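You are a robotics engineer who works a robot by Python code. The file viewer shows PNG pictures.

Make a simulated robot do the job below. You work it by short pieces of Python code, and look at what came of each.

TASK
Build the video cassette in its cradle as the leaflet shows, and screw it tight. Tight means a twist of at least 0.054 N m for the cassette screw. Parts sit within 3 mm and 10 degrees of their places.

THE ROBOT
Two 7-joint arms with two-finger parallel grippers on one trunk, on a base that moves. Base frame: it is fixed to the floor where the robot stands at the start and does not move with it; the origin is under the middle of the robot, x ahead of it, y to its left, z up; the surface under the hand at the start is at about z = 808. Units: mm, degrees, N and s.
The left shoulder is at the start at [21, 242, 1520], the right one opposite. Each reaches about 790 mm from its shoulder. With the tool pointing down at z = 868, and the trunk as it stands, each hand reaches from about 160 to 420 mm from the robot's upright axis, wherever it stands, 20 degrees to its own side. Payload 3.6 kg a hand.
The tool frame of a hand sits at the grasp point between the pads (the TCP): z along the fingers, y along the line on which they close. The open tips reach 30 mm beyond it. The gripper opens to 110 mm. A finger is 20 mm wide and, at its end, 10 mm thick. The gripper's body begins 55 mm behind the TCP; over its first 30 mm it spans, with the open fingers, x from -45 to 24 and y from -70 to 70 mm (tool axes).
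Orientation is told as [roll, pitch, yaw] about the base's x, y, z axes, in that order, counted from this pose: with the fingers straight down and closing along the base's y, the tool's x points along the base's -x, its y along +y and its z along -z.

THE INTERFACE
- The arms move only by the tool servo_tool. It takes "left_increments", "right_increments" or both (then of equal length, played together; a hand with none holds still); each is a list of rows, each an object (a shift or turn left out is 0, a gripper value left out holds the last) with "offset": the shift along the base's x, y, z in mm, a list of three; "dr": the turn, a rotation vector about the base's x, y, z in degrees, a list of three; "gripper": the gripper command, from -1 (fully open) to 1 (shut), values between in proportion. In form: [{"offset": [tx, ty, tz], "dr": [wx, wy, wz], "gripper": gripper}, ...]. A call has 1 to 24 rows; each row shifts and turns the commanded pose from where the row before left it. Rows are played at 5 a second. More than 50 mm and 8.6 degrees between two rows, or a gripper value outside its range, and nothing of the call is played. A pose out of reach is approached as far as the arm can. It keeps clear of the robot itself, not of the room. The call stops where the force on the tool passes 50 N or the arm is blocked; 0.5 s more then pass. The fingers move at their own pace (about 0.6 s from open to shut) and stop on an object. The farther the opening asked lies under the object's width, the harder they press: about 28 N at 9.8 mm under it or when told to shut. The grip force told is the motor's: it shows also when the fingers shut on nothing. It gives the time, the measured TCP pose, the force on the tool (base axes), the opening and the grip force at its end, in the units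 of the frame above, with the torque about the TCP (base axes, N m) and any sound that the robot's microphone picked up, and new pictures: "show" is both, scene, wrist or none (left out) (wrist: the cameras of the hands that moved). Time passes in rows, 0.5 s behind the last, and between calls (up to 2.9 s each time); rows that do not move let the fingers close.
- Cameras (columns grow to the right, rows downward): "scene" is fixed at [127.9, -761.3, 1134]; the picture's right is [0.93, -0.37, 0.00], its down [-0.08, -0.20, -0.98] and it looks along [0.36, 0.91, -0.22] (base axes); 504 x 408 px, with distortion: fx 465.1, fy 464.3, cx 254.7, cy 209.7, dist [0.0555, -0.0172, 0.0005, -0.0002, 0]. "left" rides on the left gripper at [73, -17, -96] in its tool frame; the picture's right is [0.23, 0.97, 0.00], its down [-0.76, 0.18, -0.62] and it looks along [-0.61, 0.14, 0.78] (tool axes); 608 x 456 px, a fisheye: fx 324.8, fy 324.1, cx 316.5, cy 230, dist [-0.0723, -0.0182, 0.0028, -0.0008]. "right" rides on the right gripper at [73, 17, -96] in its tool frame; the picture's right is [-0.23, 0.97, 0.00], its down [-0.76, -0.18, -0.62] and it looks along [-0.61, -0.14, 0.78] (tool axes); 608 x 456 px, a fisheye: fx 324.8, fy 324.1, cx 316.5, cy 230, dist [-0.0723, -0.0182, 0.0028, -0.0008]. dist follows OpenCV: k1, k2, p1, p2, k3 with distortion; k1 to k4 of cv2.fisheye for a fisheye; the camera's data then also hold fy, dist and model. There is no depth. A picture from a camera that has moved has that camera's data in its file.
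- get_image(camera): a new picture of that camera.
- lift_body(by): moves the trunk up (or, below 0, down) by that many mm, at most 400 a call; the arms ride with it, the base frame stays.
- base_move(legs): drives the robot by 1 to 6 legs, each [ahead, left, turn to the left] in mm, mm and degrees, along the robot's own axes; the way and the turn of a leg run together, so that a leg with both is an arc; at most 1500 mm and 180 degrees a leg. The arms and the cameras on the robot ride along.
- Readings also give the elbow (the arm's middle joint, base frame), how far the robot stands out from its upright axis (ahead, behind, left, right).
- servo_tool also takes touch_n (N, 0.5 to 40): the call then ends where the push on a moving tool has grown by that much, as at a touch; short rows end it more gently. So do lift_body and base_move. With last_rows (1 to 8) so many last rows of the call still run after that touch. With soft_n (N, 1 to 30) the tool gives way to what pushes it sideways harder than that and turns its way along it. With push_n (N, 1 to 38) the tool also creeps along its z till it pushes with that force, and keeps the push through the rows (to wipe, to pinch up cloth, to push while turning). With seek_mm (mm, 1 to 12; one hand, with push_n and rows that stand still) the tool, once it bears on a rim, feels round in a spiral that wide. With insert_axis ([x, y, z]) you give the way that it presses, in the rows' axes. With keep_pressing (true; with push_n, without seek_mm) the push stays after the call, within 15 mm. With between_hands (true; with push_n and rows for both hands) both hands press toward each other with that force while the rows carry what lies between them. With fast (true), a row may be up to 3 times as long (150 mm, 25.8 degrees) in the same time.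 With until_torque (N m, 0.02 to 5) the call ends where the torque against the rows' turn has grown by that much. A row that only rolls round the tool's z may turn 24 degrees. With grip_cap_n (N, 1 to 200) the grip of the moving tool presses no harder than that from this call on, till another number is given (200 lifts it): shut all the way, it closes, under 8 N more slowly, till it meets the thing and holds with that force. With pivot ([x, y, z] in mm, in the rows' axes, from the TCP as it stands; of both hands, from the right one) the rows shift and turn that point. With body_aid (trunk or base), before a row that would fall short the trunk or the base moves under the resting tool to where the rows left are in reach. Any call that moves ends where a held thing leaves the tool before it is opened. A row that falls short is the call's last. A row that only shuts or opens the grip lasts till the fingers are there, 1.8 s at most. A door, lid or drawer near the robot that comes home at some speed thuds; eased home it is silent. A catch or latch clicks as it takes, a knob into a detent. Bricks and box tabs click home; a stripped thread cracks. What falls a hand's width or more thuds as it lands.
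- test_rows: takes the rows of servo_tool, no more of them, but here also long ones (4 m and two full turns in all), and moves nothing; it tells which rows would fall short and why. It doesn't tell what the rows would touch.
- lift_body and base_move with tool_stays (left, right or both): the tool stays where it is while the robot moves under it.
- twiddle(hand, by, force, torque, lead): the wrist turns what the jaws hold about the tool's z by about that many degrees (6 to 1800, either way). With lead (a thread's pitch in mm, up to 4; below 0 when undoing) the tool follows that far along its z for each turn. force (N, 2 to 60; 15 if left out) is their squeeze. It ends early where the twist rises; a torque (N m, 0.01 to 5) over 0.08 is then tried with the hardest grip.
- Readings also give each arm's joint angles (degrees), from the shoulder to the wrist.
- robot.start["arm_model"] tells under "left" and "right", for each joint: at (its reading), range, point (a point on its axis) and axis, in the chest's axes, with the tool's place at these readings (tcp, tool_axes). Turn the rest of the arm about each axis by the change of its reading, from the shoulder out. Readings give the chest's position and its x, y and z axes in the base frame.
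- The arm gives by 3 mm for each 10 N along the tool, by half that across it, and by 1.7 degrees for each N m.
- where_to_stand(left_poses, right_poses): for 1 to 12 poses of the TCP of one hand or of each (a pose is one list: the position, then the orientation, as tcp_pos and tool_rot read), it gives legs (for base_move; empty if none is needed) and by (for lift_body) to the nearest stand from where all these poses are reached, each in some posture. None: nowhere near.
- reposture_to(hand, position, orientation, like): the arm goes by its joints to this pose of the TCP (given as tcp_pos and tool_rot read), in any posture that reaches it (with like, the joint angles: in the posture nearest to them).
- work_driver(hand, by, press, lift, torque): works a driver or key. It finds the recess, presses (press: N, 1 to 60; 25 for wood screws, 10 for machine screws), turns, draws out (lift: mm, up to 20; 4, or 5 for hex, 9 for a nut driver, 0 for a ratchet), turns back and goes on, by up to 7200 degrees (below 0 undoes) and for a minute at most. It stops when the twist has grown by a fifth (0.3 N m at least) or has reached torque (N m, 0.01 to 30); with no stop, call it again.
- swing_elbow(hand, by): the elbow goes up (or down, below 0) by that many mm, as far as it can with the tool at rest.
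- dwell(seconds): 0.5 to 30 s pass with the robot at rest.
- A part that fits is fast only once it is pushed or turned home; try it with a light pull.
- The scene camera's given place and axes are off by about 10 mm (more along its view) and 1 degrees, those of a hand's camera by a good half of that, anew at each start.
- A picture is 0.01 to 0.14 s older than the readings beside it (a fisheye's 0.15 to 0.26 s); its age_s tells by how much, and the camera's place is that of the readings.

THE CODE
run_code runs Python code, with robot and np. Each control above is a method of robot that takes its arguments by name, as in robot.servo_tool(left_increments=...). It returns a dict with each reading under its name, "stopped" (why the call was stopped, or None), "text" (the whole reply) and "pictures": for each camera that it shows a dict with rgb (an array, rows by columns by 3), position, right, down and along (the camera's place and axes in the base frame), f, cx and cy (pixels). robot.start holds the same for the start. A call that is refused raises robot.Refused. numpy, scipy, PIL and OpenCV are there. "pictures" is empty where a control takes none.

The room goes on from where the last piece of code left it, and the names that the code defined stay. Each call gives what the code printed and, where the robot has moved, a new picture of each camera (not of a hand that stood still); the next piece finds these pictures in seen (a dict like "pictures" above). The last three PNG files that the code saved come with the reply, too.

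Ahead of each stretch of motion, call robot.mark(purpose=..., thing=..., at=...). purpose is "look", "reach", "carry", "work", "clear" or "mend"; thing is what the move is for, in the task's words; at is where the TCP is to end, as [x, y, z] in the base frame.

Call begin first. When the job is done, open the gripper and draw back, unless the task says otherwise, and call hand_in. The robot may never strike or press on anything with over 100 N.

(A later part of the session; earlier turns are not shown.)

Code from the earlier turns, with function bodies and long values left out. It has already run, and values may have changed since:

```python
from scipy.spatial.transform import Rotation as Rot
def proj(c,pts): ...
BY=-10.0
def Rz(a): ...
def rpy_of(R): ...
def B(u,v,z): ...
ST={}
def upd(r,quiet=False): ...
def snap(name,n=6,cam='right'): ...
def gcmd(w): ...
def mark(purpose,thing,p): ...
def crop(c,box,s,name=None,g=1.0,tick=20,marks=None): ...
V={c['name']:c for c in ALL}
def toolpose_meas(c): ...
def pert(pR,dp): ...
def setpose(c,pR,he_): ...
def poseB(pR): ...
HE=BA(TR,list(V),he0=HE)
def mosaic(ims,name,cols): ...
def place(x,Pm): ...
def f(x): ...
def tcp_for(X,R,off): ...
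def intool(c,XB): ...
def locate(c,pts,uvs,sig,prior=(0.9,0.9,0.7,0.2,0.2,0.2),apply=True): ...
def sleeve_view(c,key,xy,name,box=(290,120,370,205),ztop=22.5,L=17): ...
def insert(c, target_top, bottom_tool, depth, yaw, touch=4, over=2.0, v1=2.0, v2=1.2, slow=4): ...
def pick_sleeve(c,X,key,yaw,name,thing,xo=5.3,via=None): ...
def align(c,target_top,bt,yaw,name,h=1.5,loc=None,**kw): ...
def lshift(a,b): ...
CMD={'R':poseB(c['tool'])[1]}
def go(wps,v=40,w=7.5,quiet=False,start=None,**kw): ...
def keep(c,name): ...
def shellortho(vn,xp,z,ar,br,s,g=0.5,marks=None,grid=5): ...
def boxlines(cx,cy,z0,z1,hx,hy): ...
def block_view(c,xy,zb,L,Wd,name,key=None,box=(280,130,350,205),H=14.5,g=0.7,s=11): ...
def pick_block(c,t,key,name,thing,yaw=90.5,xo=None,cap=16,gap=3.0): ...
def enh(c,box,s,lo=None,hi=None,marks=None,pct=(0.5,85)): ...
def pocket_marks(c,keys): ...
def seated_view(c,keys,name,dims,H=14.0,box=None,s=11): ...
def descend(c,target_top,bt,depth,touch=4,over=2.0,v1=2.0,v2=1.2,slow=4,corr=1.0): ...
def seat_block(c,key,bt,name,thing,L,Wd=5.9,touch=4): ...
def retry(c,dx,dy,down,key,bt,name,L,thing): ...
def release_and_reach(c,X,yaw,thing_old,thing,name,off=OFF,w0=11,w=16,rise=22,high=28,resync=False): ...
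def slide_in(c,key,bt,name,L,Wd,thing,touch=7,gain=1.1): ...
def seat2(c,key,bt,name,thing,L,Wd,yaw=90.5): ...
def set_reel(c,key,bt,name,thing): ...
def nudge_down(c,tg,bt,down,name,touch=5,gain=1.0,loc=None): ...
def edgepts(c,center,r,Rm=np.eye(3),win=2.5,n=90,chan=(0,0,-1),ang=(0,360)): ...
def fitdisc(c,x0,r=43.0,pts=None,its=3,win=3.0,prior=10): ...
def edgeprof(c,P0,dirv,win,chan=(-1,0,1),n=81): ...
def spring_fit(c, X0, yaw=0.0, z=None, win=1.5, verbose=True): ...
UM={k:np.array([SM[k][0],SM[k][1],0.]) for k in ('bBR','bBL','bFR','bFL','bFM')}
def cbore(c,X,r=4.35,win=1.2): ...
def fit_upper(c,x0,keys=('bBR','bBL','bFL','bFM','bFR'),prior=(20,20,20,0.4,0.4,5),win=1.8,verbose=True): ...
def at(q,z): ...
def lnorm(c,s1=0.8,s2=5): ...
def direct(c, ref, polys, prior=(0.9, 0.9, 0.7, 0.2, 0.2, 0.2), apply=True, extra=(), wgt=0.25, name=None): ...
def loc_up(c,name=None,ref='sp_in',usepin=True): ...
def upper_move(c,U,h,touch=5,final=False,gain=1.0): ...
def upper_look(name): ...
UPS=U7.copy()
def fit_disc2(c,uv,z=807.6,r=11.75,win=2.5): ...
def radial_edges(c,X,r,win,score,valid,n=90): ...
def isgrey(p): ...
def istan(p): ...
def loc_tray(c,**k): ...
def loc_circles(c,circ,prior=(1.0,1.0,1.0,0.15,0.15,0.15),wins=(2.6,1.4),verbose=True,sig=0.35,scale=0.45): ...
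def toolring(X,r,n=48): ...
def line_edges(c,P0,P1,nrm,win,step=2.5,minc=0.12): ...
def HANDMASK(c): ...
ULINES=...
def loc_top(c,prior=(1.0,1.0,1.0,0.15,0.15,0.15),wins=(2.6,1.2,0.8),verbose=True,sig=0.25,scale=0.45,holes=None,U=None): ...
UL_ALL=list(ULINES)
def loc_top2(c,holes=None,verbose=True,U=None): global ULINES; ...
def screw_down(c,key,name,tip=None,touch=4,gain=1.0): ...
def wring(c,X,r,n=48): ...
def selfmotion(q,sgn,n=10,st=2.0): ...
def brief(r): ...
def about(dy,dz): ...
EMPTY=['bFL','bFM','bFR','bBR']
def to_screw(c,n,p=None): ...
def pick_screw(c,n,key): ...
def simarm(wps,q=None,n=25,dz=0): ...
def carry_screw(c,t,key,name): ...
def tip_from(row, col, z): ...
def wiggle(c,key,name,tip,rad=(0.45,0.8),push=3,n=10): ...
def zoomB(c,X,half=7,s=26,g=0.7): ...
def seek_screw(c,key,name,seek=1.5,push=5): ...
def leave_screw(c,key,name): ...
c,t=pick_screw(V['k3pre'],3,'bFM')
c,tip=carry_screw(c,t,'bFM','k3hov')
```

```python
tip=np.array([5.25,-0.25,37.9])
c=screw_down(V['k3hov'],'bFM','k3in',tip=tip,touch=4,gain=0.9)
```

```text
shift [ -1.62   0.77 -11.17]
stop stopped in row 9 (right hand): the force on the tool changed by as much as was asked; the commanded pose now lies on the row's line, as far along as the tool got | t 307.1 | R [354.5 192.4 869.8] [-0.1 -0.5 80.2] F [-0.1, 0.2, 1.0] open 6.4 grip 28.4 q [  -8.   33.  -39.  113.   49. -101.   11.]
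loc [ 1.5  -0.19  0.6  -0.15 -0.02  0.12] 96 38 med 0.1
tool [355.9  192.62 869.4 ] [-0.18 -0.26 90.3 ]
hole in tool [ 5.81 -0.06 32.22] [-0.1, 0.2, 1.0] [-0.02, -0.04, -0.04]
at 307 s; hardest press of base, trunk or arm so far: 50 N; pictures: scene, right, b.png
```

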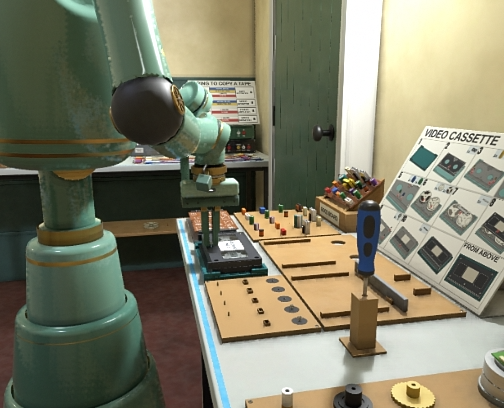

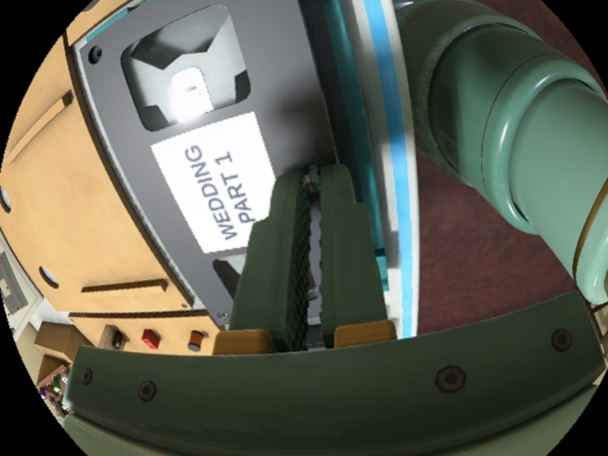

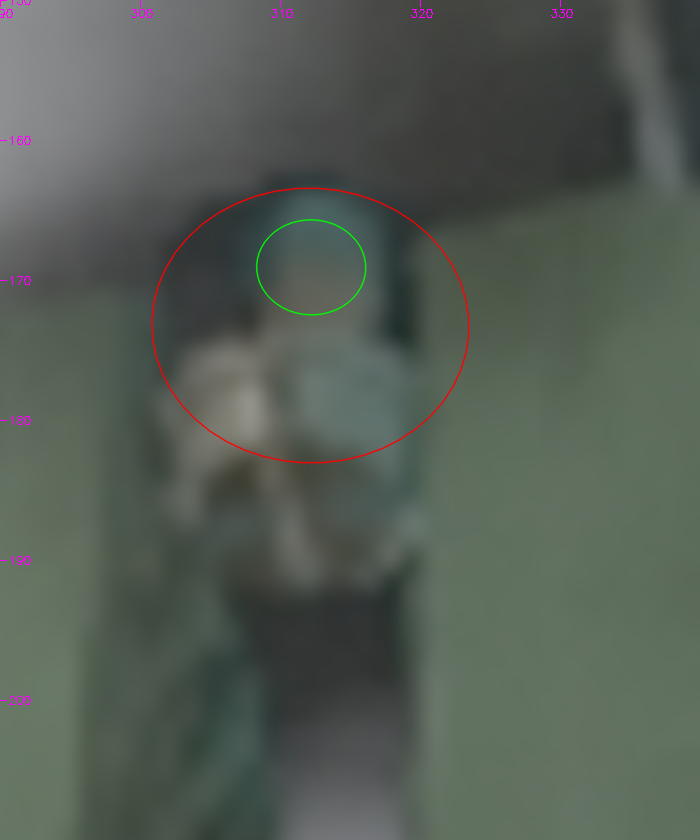

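```python
def zigzag(c,key,name,tip,amp=0.7,push=3,n=12,beyond=0.8):
    H=place(UPS,UM[key]);est=poseB(c['tool']);p1=tcp_for(H,est[1],[tip[0],tip[1],30.3]);p0=np.r_[p1[:2],est[0][2]];p=est[0]
    mark('carry','screw',p1);d=p0-p;L=np.linalg.norm(d);d/=L;e=np.array([-d[1],d[0],0]);s0=0 if L>0.45 else L-0.6
    w=[dict(p=p+d*(s0+(L+beyond-s0)*(i+1)/n)+e*amp*(1 if i%2 else -1)) for i in range(n)]+[dict(p=p0),dict(n=2)]
    r=go(w,start=est,push_n=push)
    c=snap(name);q=loc_top2(c,holes=[k for k in EMPTY if k!=key]);h=intool(c,H);print('hole in tool',np.round(h,2),ST['right_ft_force'],ST['right_torque'])
    if 'sound' in r['text'] or r['stopped']: brief(r)
    crop(c,(290,150,340,210),14,'b.png',g=0.55,tick=10,marks=[(toolring(h,4.5),(255,0,0))]);return c,h
c,h=zigzag(V['k3in'],'bFM','k3in2',tip,n=10)
```

```text
stop None | t 309.9 | R [356.2 191.3 869.1] [ 0.  -0.3 80.2] F [0.0, 0.2, 4.7] open 6.4 grip 28.0 q [  -8.   33.  -39.  113.   50. -101.   11.]
loc [ 0.74  0.97  1.18 -0.1  -0.01  0.09] 91 40 med 0.11
tool [356.27 192.44 869.54] [-0.05 -0.23 90.31]
hole in tool [ 5.61  0.24 32.37] [0.0, 0.2, 4.7] [-0.02, 0.01, 0.03]
at 310 s; hardest press of base, trunk or arm so far: 50 N; pictures: scene, b.png
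```

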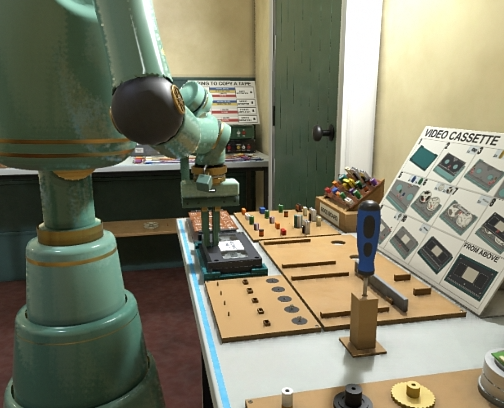

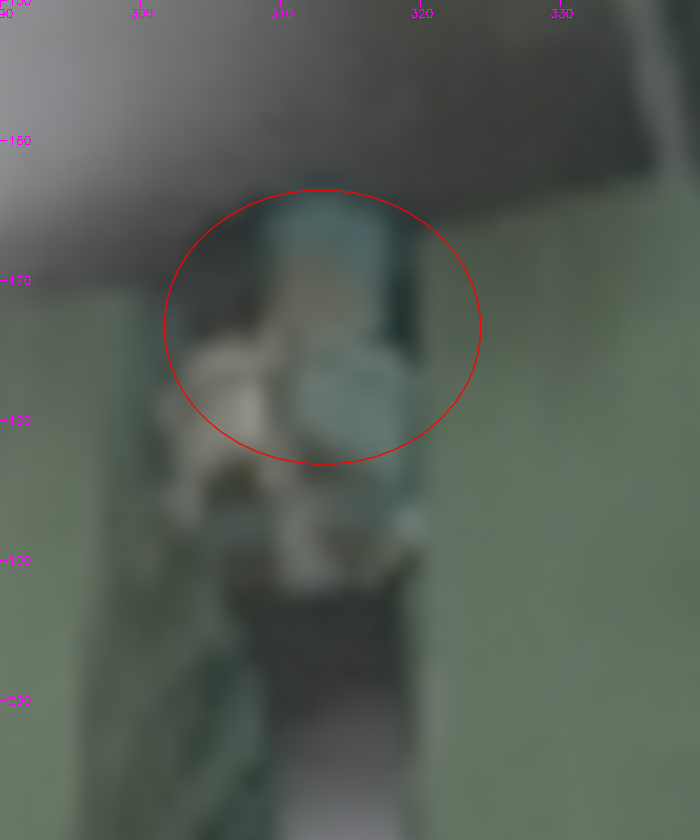

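```python
def twist_in(c,key,name,tip,push=8,ang=(-8,-8,-8,-8,8,8,8,8),rad=0.5):
    H=place(UPS,UM[key]);est=poseB(c['tool']);p1=tcp_for(H,est[1],[tip[0],tip[1],30.3]);d=np.r_[(p1-est[0])[:2],0];mark('carry','screw',p1)
    pv=Rz(BY)@est[1]@np.array([tip[0],tip[1],30.]);n=len(ang);P=[np.zeros(3),d]+[d+rad*np.array([np.cos(i*2*np.pi/(n-1)),np.sin(i*2*np.pi/(n-1)),0]) for i in range(n-1)]+[d,d]
    rows=[{'offset':[float(x) for x in Rz(BY)@(P[i+1]-P[i])],'dr':[0,0,float(a)]} for i,a in enumerate((0,)+tuple(ang)+(0,))]
    r=upd(robot.servo_tool(right_increments=rows,pivot=[float(x) for x in pv],push_n=push))
    c=snap(name);q=loc_top2(c,holes=[k for k in EMPTY if k!=key]);h=intool(c,H);print('hole in tool',np.round(h,2),ST['right_ft_force'],ST['right_torque'])
    if 'sound' in r['text'] or r['stopped'] or 'leant' in r['text']: brief(r)
    crop(c,(290,150,340,210),14,'b.png',g=0.55,tick=10,marks=[(toolring(h,4.5),(255,0,0))]);return c,h
c,h=twist_in(V['k3in2'],'bFM','k3in3',np.array([5.3,-0.1,37.5]))
```

```text
stop None | t 312.2 | R [354.7 192.5 866.5] [ 0.1 -0.3 80.3] F [0.6, 0.8, 9.1] open 6.3 grip 28.2 q [  -8.   33.  -39.  112.   50. -100.   11.]
loc [ 1.13 -0.55  1.32  0.09 -0.01 -0.22] 73 35 med 0.28
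tool [355.93 192.55 867.58] [ 0.12 -0.4  90.05]
hole in tool [ 5.8  -0.22 30.39] [0.6, 0.8, 9.1] [-0.08, -0.07, -0.04]
at 312 s; hardest press of base, trunk or arm so far: 50 N; pictures: scene, b.png
```

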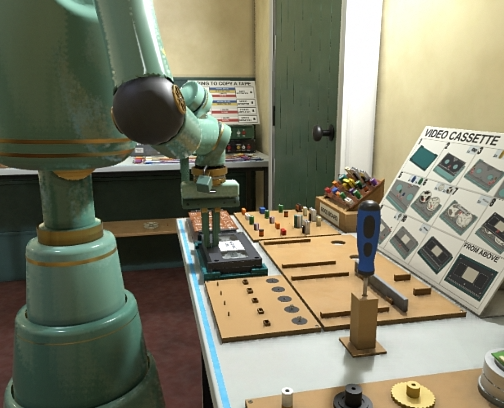

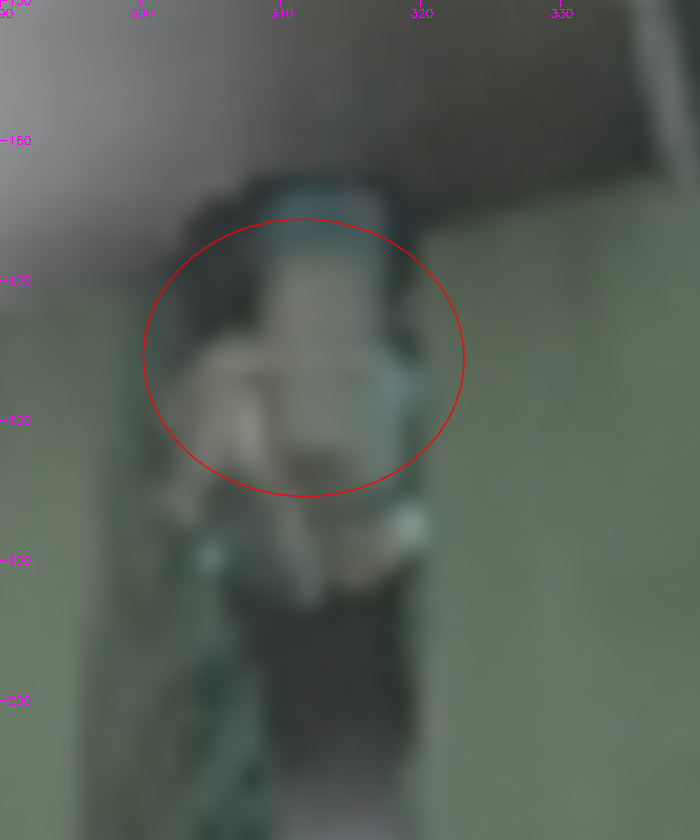

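```python
c=V['k3in3'];H=place(UPS,UM['bFM'])
def overlay(c,name,U=None,box=(60,20,420,330),s=3.4):
    U=UPS if U is None else U
    m=[(proj(c,np.array([B(*place(U,np.array(A_)+(np.array(B_)-A_)*t)) for t in np.linspace(0,1,30)])),(0,255,0)) for A_,B_,N_ in UL_ALL]+[(wring(c,place(U,UM[k]),4.5),(255,0,0)) for k in UM]
    m=[(a[(a[:,0]>-500)],b) for a,b in m];m=[(a,b) for a,b in m if len(a)>1];return crop(c,box,s,name,g=0.6,marks=m)
setpose(c,pert(toolpose_meas(c),np.array([0.8,0.5,0.7,0,0,0])),HE)
q=loc_top(c,prior=(2,2,2,1,1,1),wins=(3.5,2.5,1.2,0.8),holes=['bBR']);print(intool(c,H));overlay(c,'a.png')
s=snap('x',8,'scene');crop(s,(185,215,275,285),12,'b.png',g=0.6,tick=10)
```

```text
loc [ 2.37  0.41  0.73  0.62  0.74 -0.5 ] 115 10 med 0.2
tool [356.98 193.72 866.99] [ 0.96 -0.79 89.76]
[ 7.172  0.371 29.755]
at 312 s; hardest press of base, trunk or arm so far: 50 N; pictures: a.png, b.png
```

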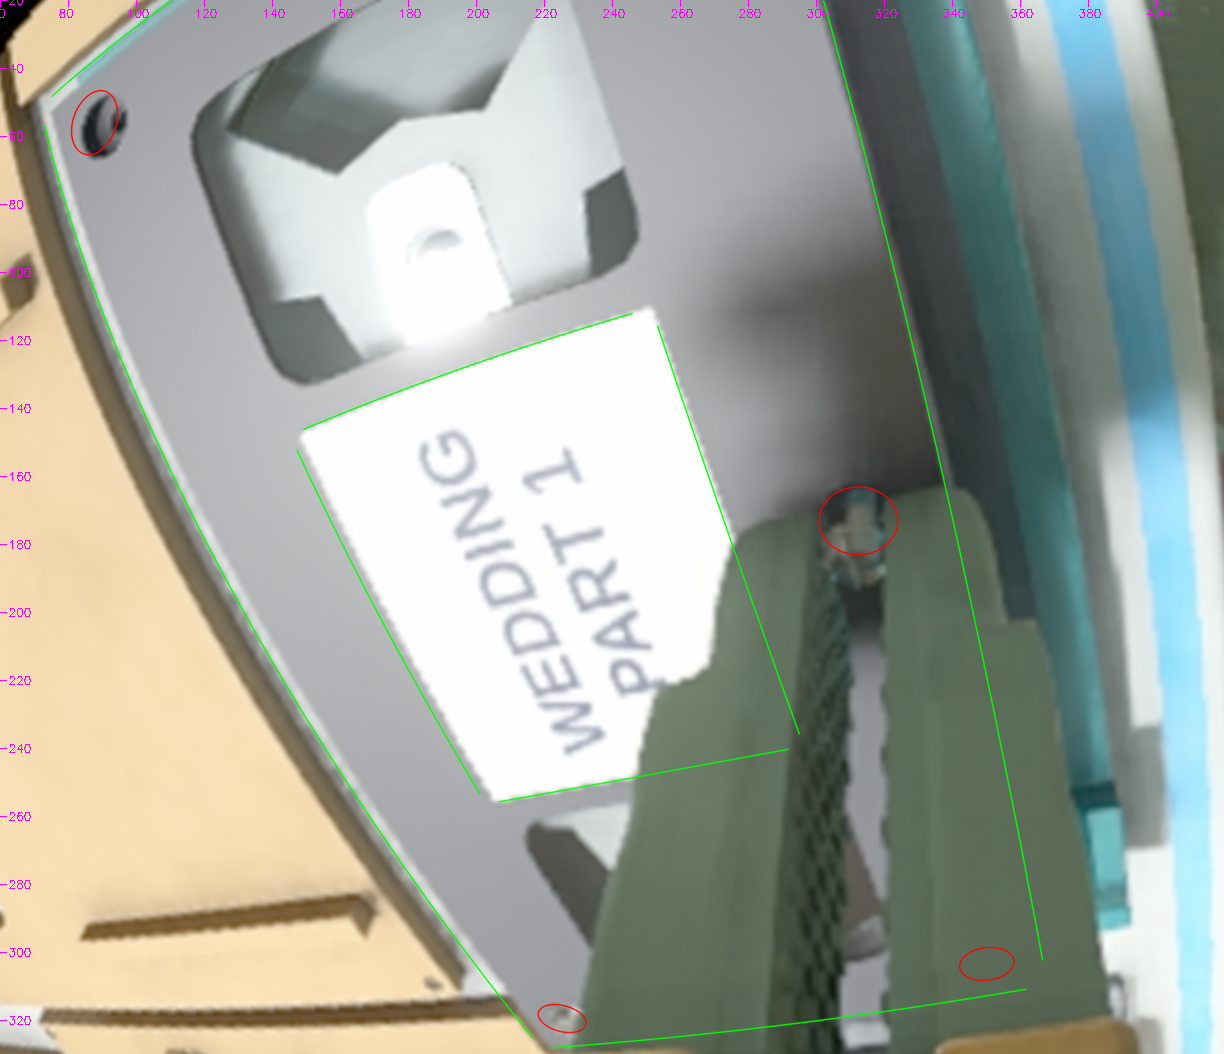

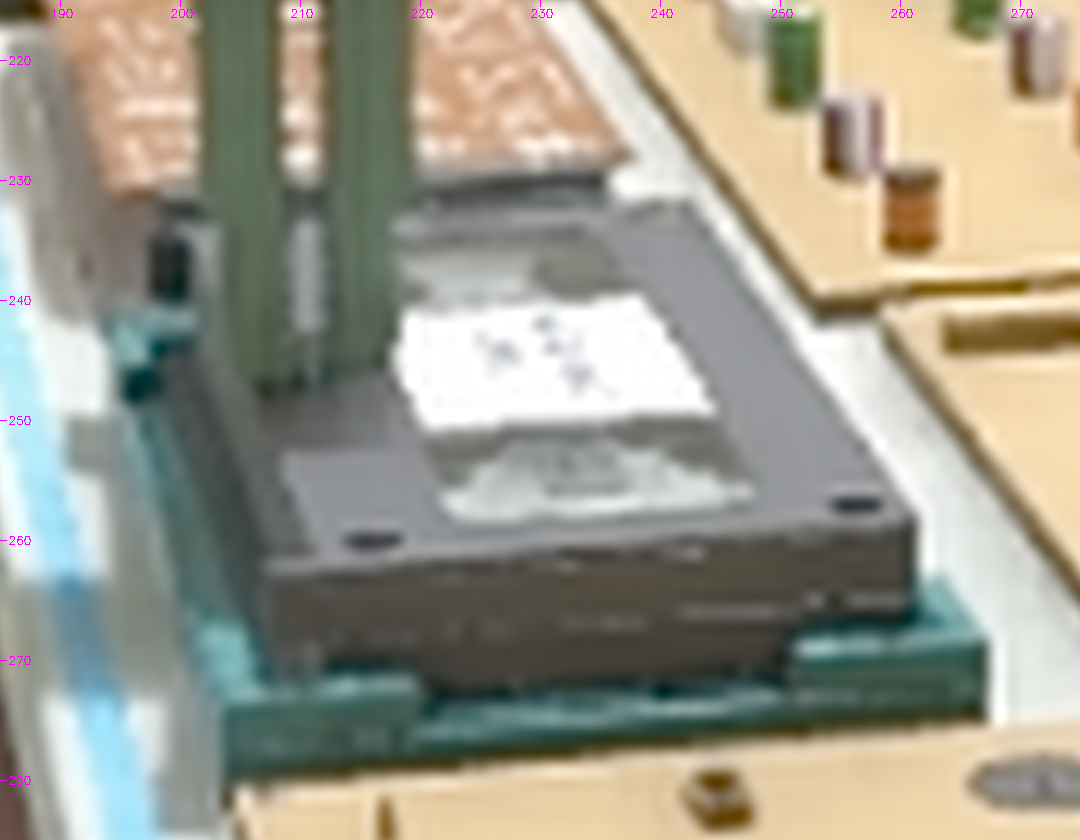

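```python
c=V['k3in3']
pts=[place(UPS,a) for a in ([25.25,-31.17,.3],[-23.11,-31.17,.3],[25.25,31.17,.3],UM['bBR'])];uv=[(147.6,147.1),(251.8,110.3),(205.3,255.6),(90.6,56.8)]
x,e=locate(c,pts,uv,[0.5]*4,prior=(2,2,2,0.5,0.5,0.5));print(np.round(x,2),np.round(e,2));print(intool(c,H))
q=loc_top(c,prior=(2,2,2,0.5,0.5,0.5),wins=(0.9,0.8,0.7),holes=['bBR']);print(intool(c,H));overlay(c,'a.png')
ims=[]
for k in ('k3hov','k3in','k3in2','k3in3'):
    ims.append(crop(V[k],(294,155,332,200),11,None,g=0.5,tick=10,marks=[(toolring(intool(V[k],H),4.5),(255,0,0))]))
mosaic(ims,'b.png',4)
```

```text
[ 2.1   0.59  1.23 -0.12 -0.19 -1.05] [[ 0.07  0.25]
 [ 0.18  0.01]
 [-0.36 -0.15]
 [-0.05 -0.08]]
[ 7.009  0.549 30.31 ]
loc [ 2.02  0.41  1.43 -0.06 -0.06 -1.02] 74 39 med 0.12
tool [356.64 193.65 867.69] [ 0.04 -0.26 89.25]
[ 6.832  0.439 30.508]
at 312 s; hardest press of base, trunk or arm so far: 50 N; pictures: a.png, b.png
```

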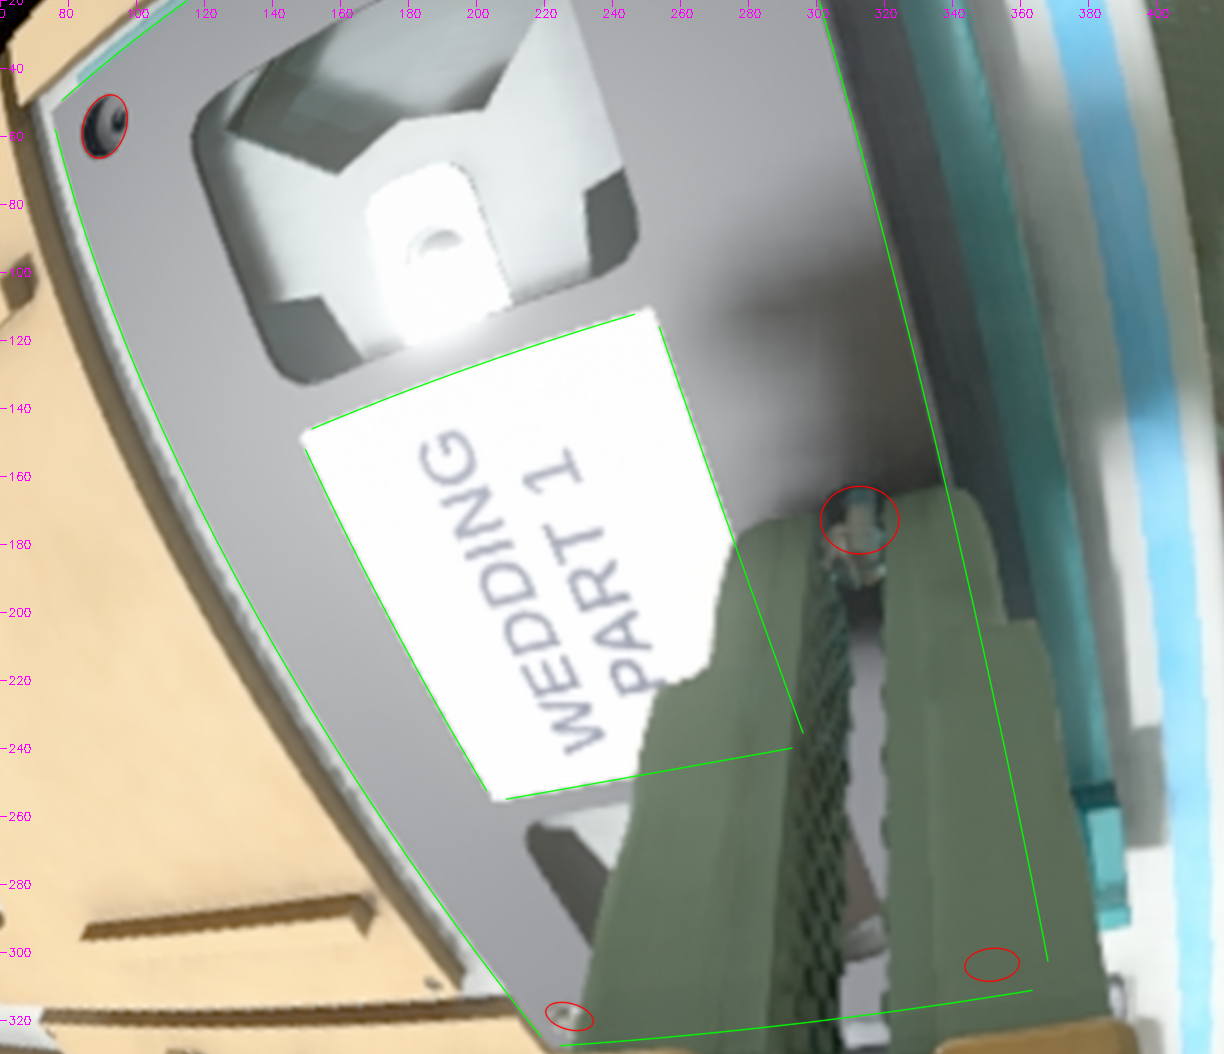

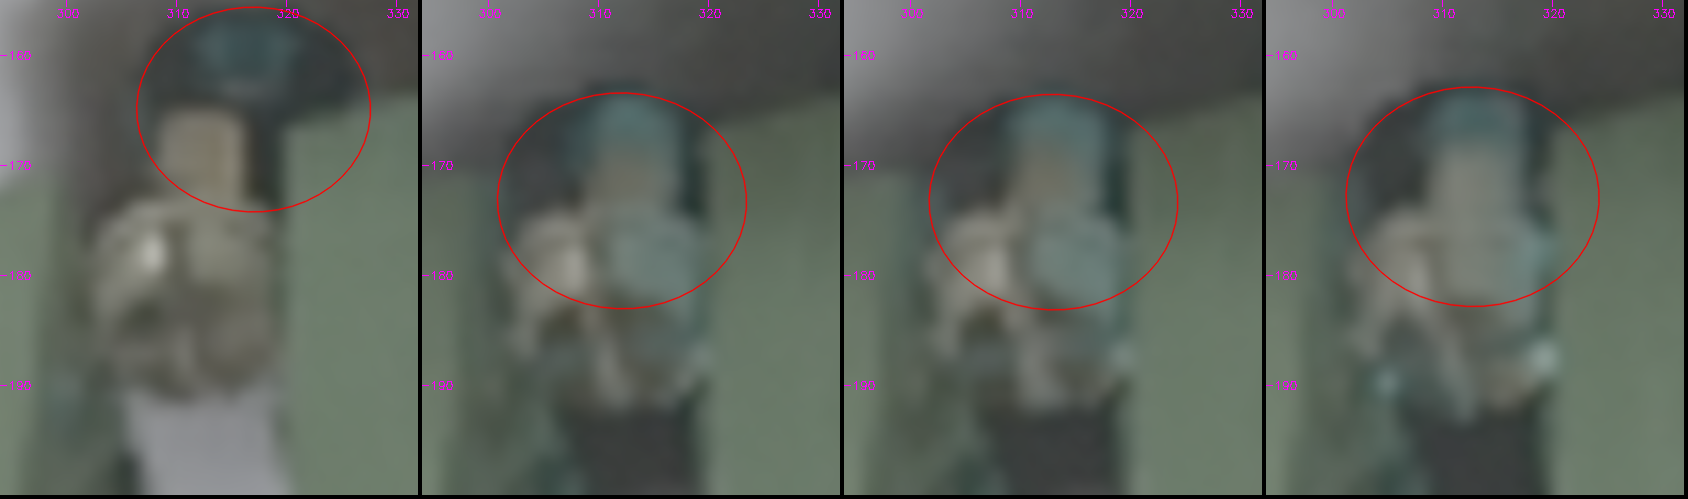

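```python
def repose_upper(c,x0=None,holes=None):
    # cassette pose from a view whose hand pose is trusted (orientation) -> updates yaw only
    global UPS
    M=poseB(toolpose_meas(c));est=poseB(c['tool']);dy=rpy_of(M[1])[2]+0.07-rpy_of(est[1])[2];return dy
c=V['k3in3'];dy=repose_upper(c);print(dy)
U_old=UPS.copy();UPS=UPS.copy();Hfm=place(U_old,UM['bFM']);UPS[5]+=dy;UPS[:2]+=(Hfm-place(UPS,UM['bFM']))[:2]*0.5;print(UPS)
loc_top2(c,holes=['bBR'])
c=leave_screw(c,'bFM','k3done');overlay(c,'a.png')
```

```text
1.0918065257094725
[394.064 187.697 837.215  -0.022  -0.101   1.659]
loc [ 1.94  0.18  1.36 -0.08 -0.05  0.01] 86 40 med 0.1
tool [356.6  193.42 867.62] [ 0.05 -0.23 90.28]
loc [ 2.92  1.47 -0.43 -0.04 -0.06  0.29] 72 27 med 0.29
tool [356.49 192.66 877.4 ] [ 0.04 -0.25 90.62]
at 313 s; hardest press of base, trunk or arm so far: 50 N; pictures: scene, right, c.png, a.png
```

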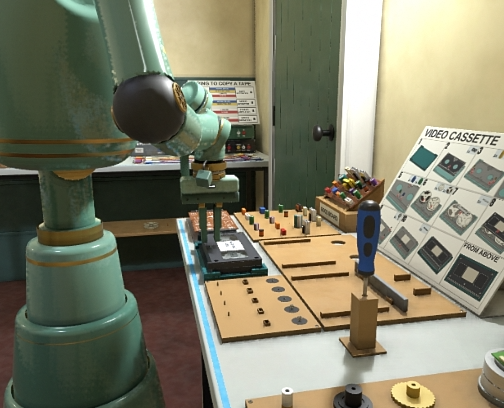

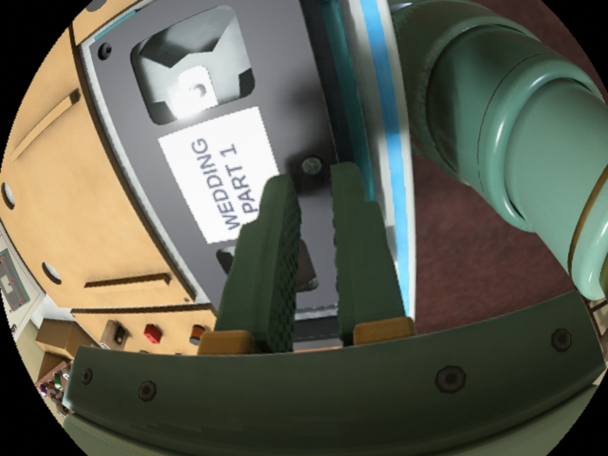

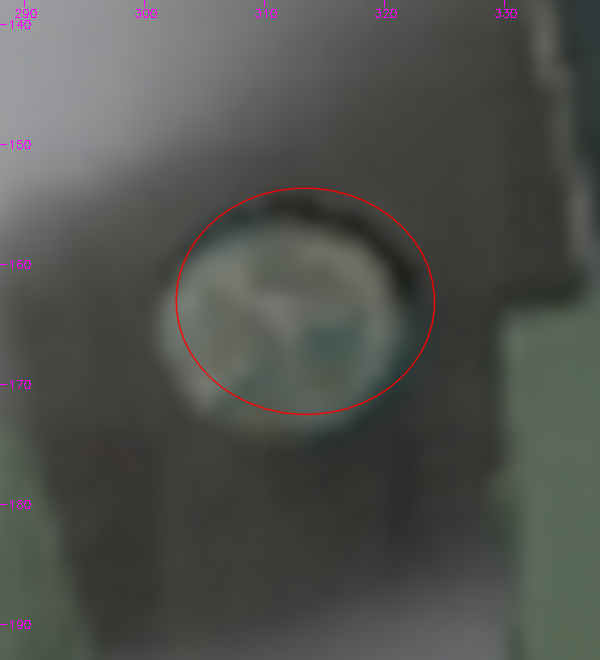

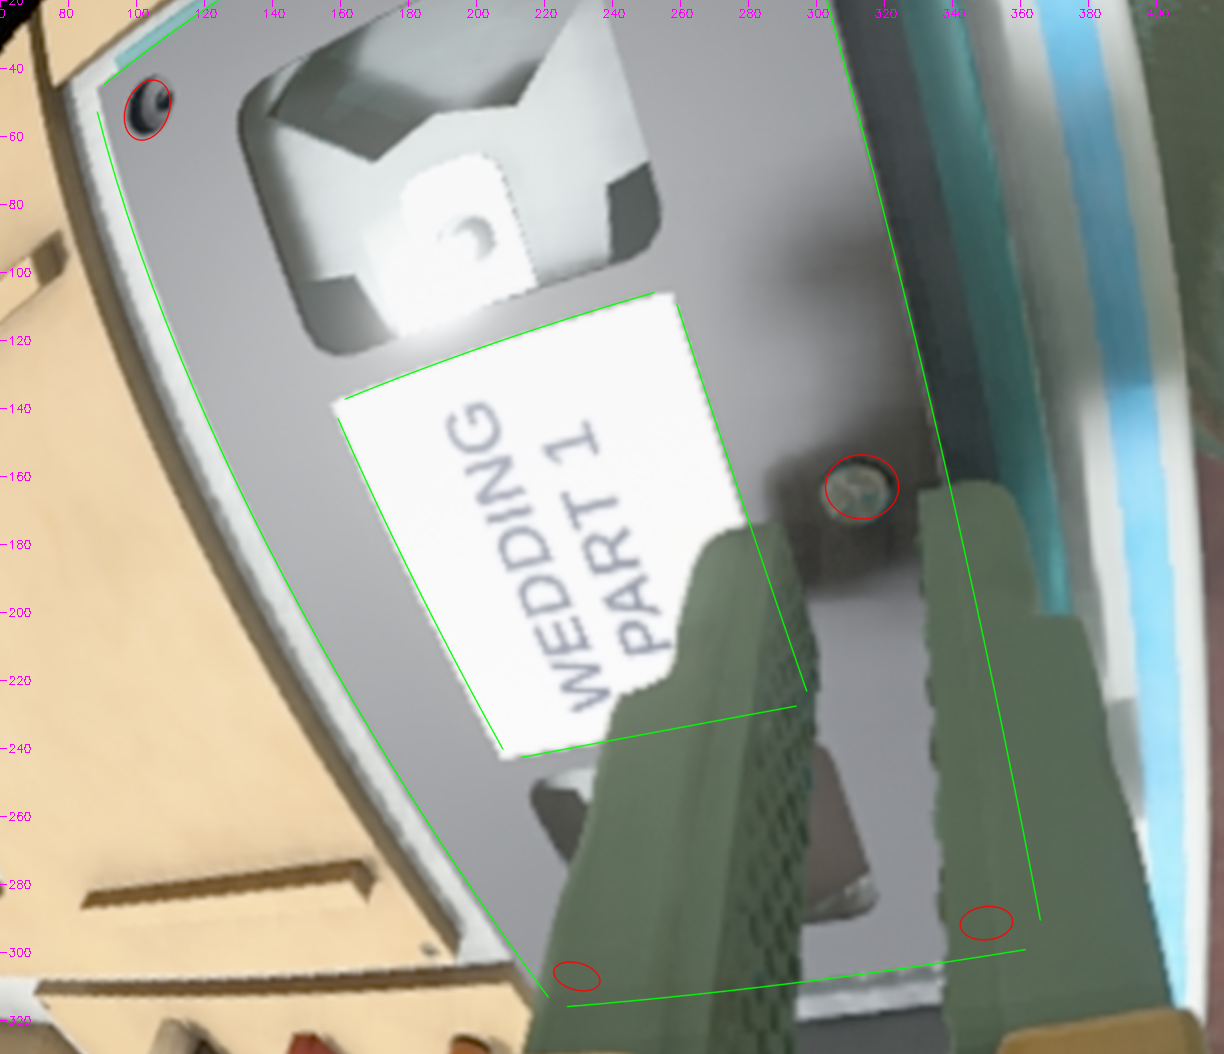

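```python
def loc_top3(c,holes=None,verbose=True,U=None):
    global ULINES
    best_=None
    try:
        for dy0 in (0,0.7,-0.7):
            setpose(c,pert(toolpose_meas(c),np.array([0.9,0.4,0.8,0,0,dy0])),HE);pr=(1.5,1.5,1.2,0.15,0.15,0.8)
            ULINES=[UL_ALL[i] for i in (0,1,2,3,6,7)];loc_top(c,holes=holes,verbose=False,wins=(3.0,2.0),U=U,prior=pr,sig=0.9);loc_top(c,holes=holes,verbose=False,wins=(1.3,),U=U,prior=pr,sig=0.4)
            ULINES=UL_ALL;q=loc_top(c,holes=holes,verbose=False,wins=(0.9,),U=U,prior=pr)
            if best_ is None or len(q)>best_[0]: best_=(len(q),c['tool'])
        setpose(c,best_[1],HE);q=loc_top(c,holes=holes,verbose=verbose,wins=(0.8,),U=U,prior=pr)
    finally: ULINES=UL_ALL
    return q
loc_top2=loc_top3
def cassette_from(c,world_tool):
    # c is located against UPS; world_tool is its true pose -> true cassette pose
    p,R=poseB(c['tool']);pw,Rw=poseB(world_tool);dR=Rw@R.T;Ru=dR@Rot.from_euler('xyz',UPS[3:],degrees=True).as_matrix()
    return np.r_[pw+dR@(UPS[:3]-p),Rot.from_matrix(Ru).as_euler('xyz',degrees=True)]
POL3=[([(62,20),(80,20),(84,60),(105,140),(150,235),(138,240),(90,150),(78,105),(20,160),(14,150),(62,85)],811),([(2,175),(18,175),(22,212),(4,212)],807),([(40,256),(68,256),(68,286),(40,286)],807),([(82,268),(176,266),(178,288),(82,292)],811),([(70,304),(205,298),(205,312),(70,318)],805),([(362,10),(385,10),(412,130),(418,240),(398,240),(388,130)],802)]
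for k in ('k3in','k3in3','k3done'):
    c=V[k];cc=dict(c);direct(cc,V['k3hov'],POL3);loc_top3(c,holes=['bBR']);print(k,np.round(cassette_from(c,cc['tool']),2))
UPS=cassette_from(c,cc['tool']);UPS[2:5]=[837.2,0,0];loc_top3(c,holes=['bBR']);overlay(c,'a.png')
H=place(UPS,UM['bFM']);q0=proj(c,B(*H));crop(c,(q0[0]-25,q0[1]-25,q0[0]+25,q0[1]+30),12,'c.png',g=0.6,tick=10,marks=[(wring(c,H,4.5),(255,0,0))])
s=snap('x',8,'scene');crop(s,(185,215,275,285),12,'b.png',g=0.6,tick=10)
```

```text
direct [ 1.53 -0.02  0.69 -0.19  0.01  0.1 ] 4375 rms 0.32
tool [355.9  192.8  869.48] [-0.16 -0.21 90.28]
loc [ 1.28 -0.6   0.62 -0.12 -0.    1.28] 94 38 med 0.1
tool [355.75 192.19 869.41] [-0.16 -0.28 91.46]
k3in [394.11 187.48 837.29  -0.09  -0.1    0.48]
direct [ 1.67 -0.37  0.81 -0.3  -0.37 -1.06] 4375 rms 0.31
tool [356.43 192.82 867.07] [-0.3  -0.07 89.22]
loc [ 1.97  0.16  1.36 -0.09 -0.02  0.01] 92 40 med 0.11
tool [356.63 193.4  867.62] [ 0.08 -0.23 90.28]
k3in3 [393.95 186.34 836.92  -0.18  -0.47   0.6 ]
direct [ 1.52 -0.08 -0.49 -0.06 -0.13  0.07] 4375 rms 0.16
tool [355.37 190.9  877.34] [-0.02 -0.25 90.4 ]
loc [ 2.21  0.81 -0.24 -0.04 -0.01  1.18] 98 35 med 0.12
tool [355.9  191.89 877.59] [ 0.1  -0.25 91.52]
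k3done [393.53 185.97 837.04  -0.02  -0.22   0.55]
loc [ 1.6  -0.07 -0.31 -0.02  0.    0.07] 96 34 med 0.12
tool [355.46 190.92 877.52] [ 0.11 -0.27 90.41]
at 313 s; hardest press of base, trunk or arm so far: 50 N; pictures: a.png, c.png, b.png
```

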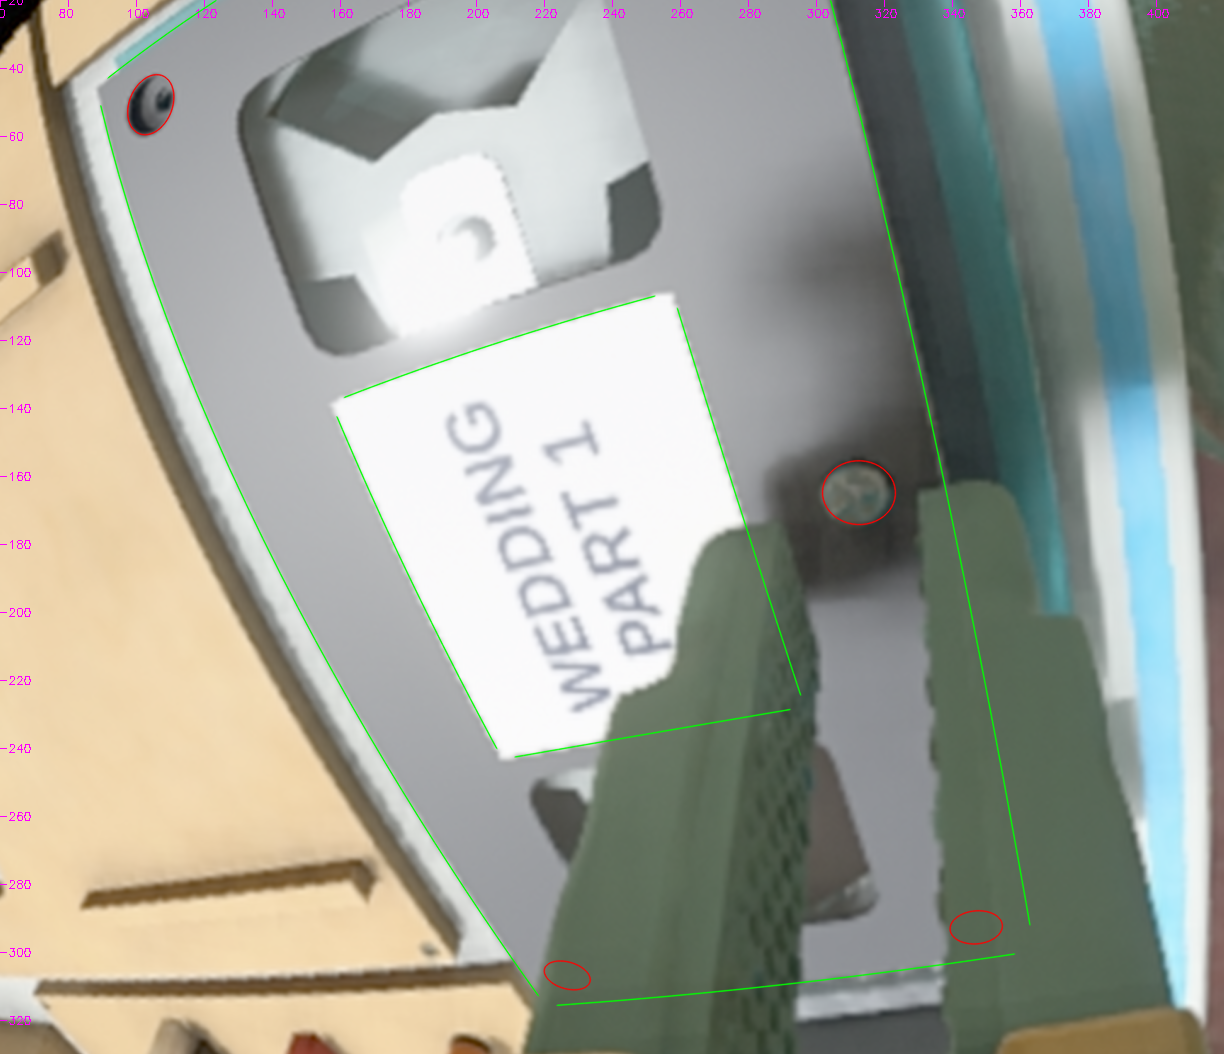

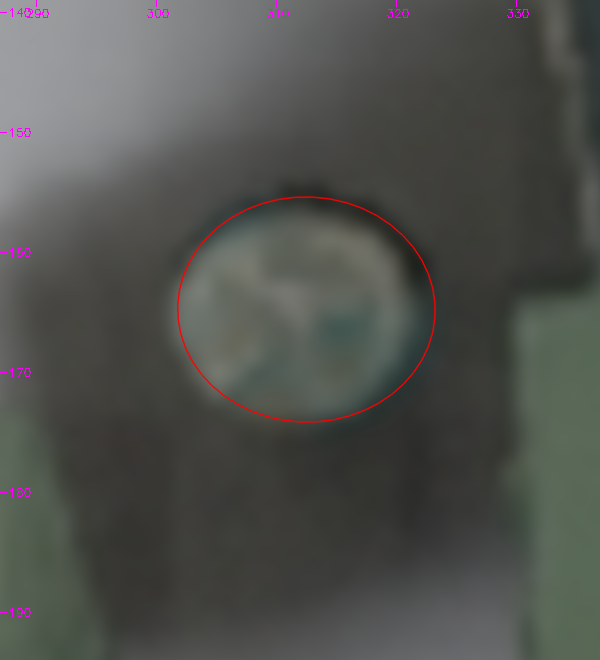

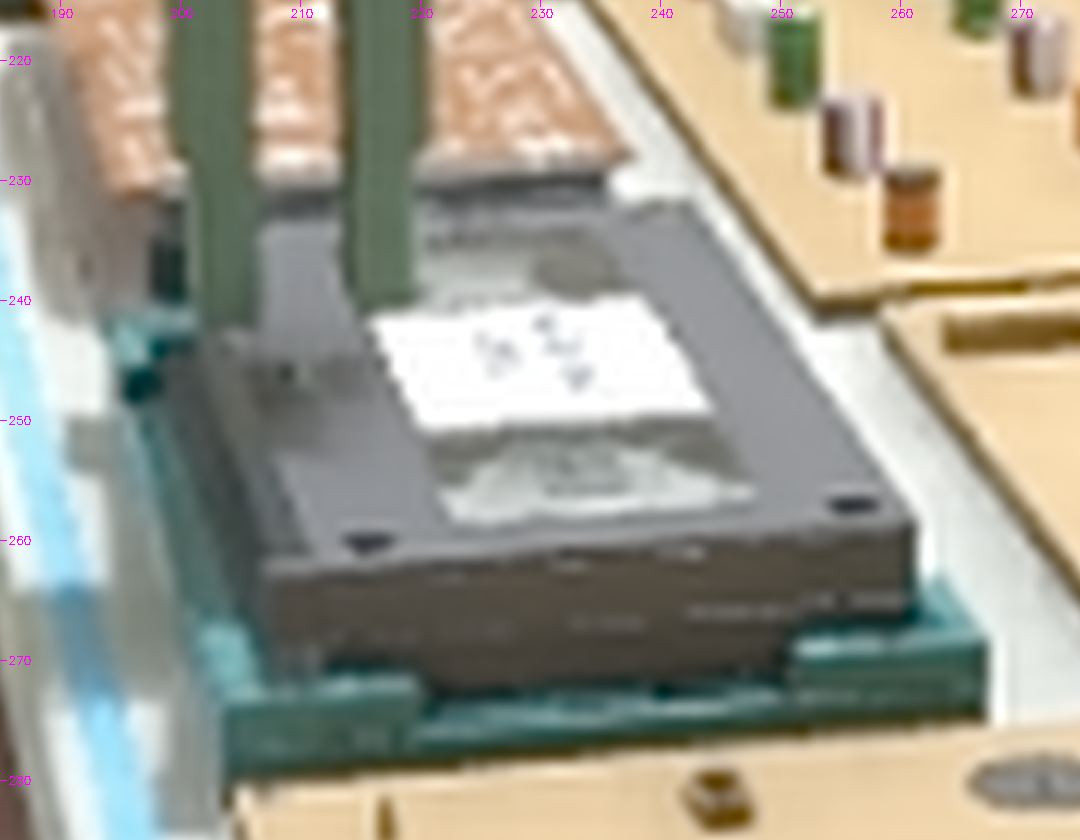

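```python
print(UPS);CMD['R']=poseB(toolpose_meas(V['k3done']))[1]
c=to_screw(V['k3done'],4)
crop(c,(180,20,460,300),3,'a.png',g=0.8)
```

```text
[393.53  185.969 837.2     0.      0.      0.547]
stop None | t 316.2 | R [450.1 -62.8 844.9] [ 0.3  0.1 80.3] F [-0.5, -0.4, 0.0] open 14.5 grip 0.0 q [-21.  63. -25.  94.  68. -57. -31.]
loc [ 0.77  0.98 -0.19  0.    0.   -0.04] 246 med 0.11
tool [451.05 -61.03 844.28] [ 0.27  0.06 90.32]
[450.765 -62.002 844.8  ] [ 5.933 -0.144 36.685] elbow [ 290.595 -186.472 1238.9  ]
at 316 s; hardest press of base, trunk or arm so far: 50 N; pictures: scene, right, a.png
```

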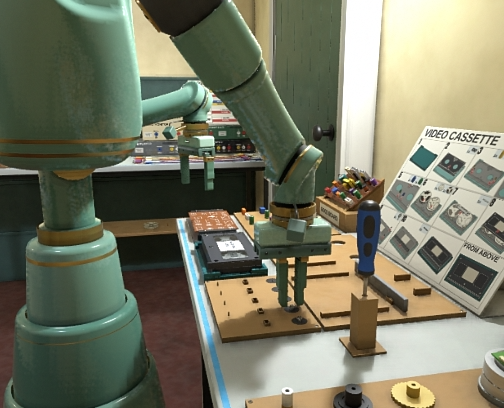

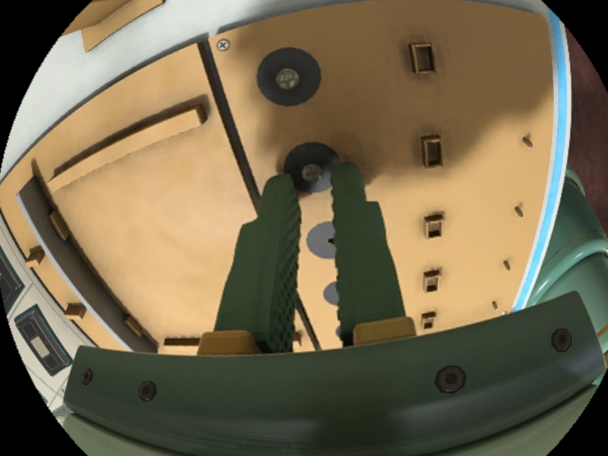

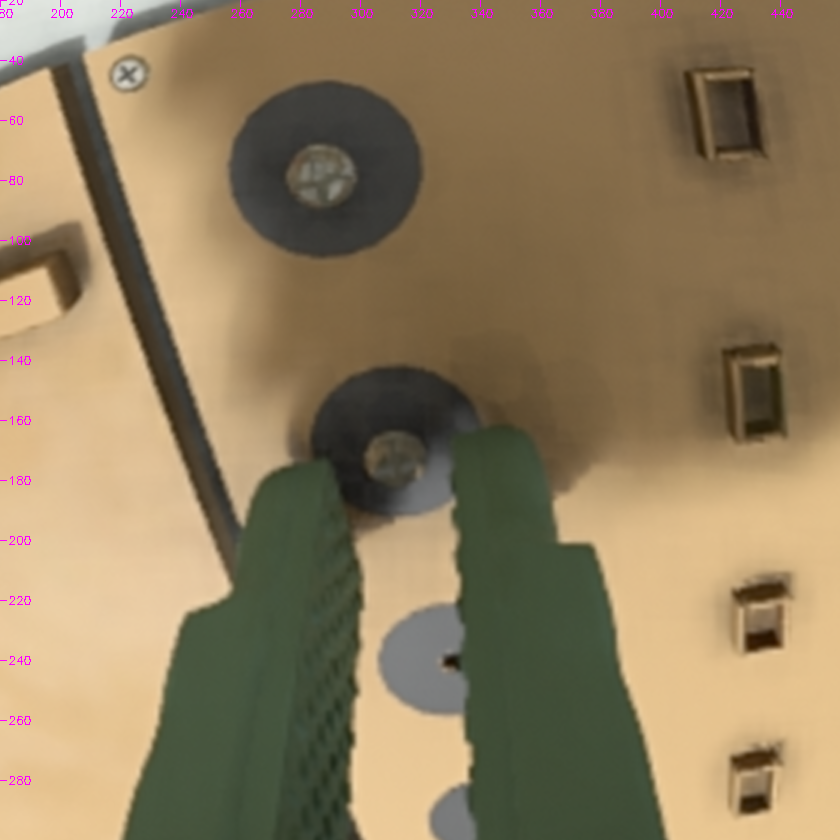

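```python
c,t=pick_screw(V['k4pre'],4,'bFR')
crop(c,(285,145,345,215),11,'c.png',g=0.55,tick=10)
assert 5.5<ST['right_opening']<7.5
c,tip=carry_screw(c,t,'bFR','k4hov')
```

```text
stop None | t 317.9 | R [449.7 -63.7 838.8] [-0.2  0.1 80.2] F [-0.2, 0.2, -0.6] open 6.5 grip 27.4 q [-21.  63. -25.  93.  66. -56. -32.]
loc [ 1.36  1.31  0.13  0.03 -0.01  0.03] 140 med 0.11
tool [450.47 -62.28 838.66] [-0.26  0.14 90.32]
board hole in tool [ 4.65 -0.41 31.07]
stop None | t 320.6 | R [355.3 105.9 878.4] [ 0.1  0.2 80.3] F [0.7, -0.1, -0.2] open 6.5 grip 28.2 q [-18.  48. -33. 119.  51. -89.   6.]
loc [ 2.4   0.13  1.91 -0.01 -0.05 -0.1 ] 50 61 med 0.13
tool [357.19 106.45 879.79] [ 0.04  0.16 90.23]
hole in tool [ 5.22  2.24 42.61] tip [ 4.65  0.   38.62] elbow [ 251.685 -141.444 1169.1  ]
at 321 s; hardest press of base, trunk or arm so far: 50 N; pictures: scene, right, c.png, a.png, b.png
```

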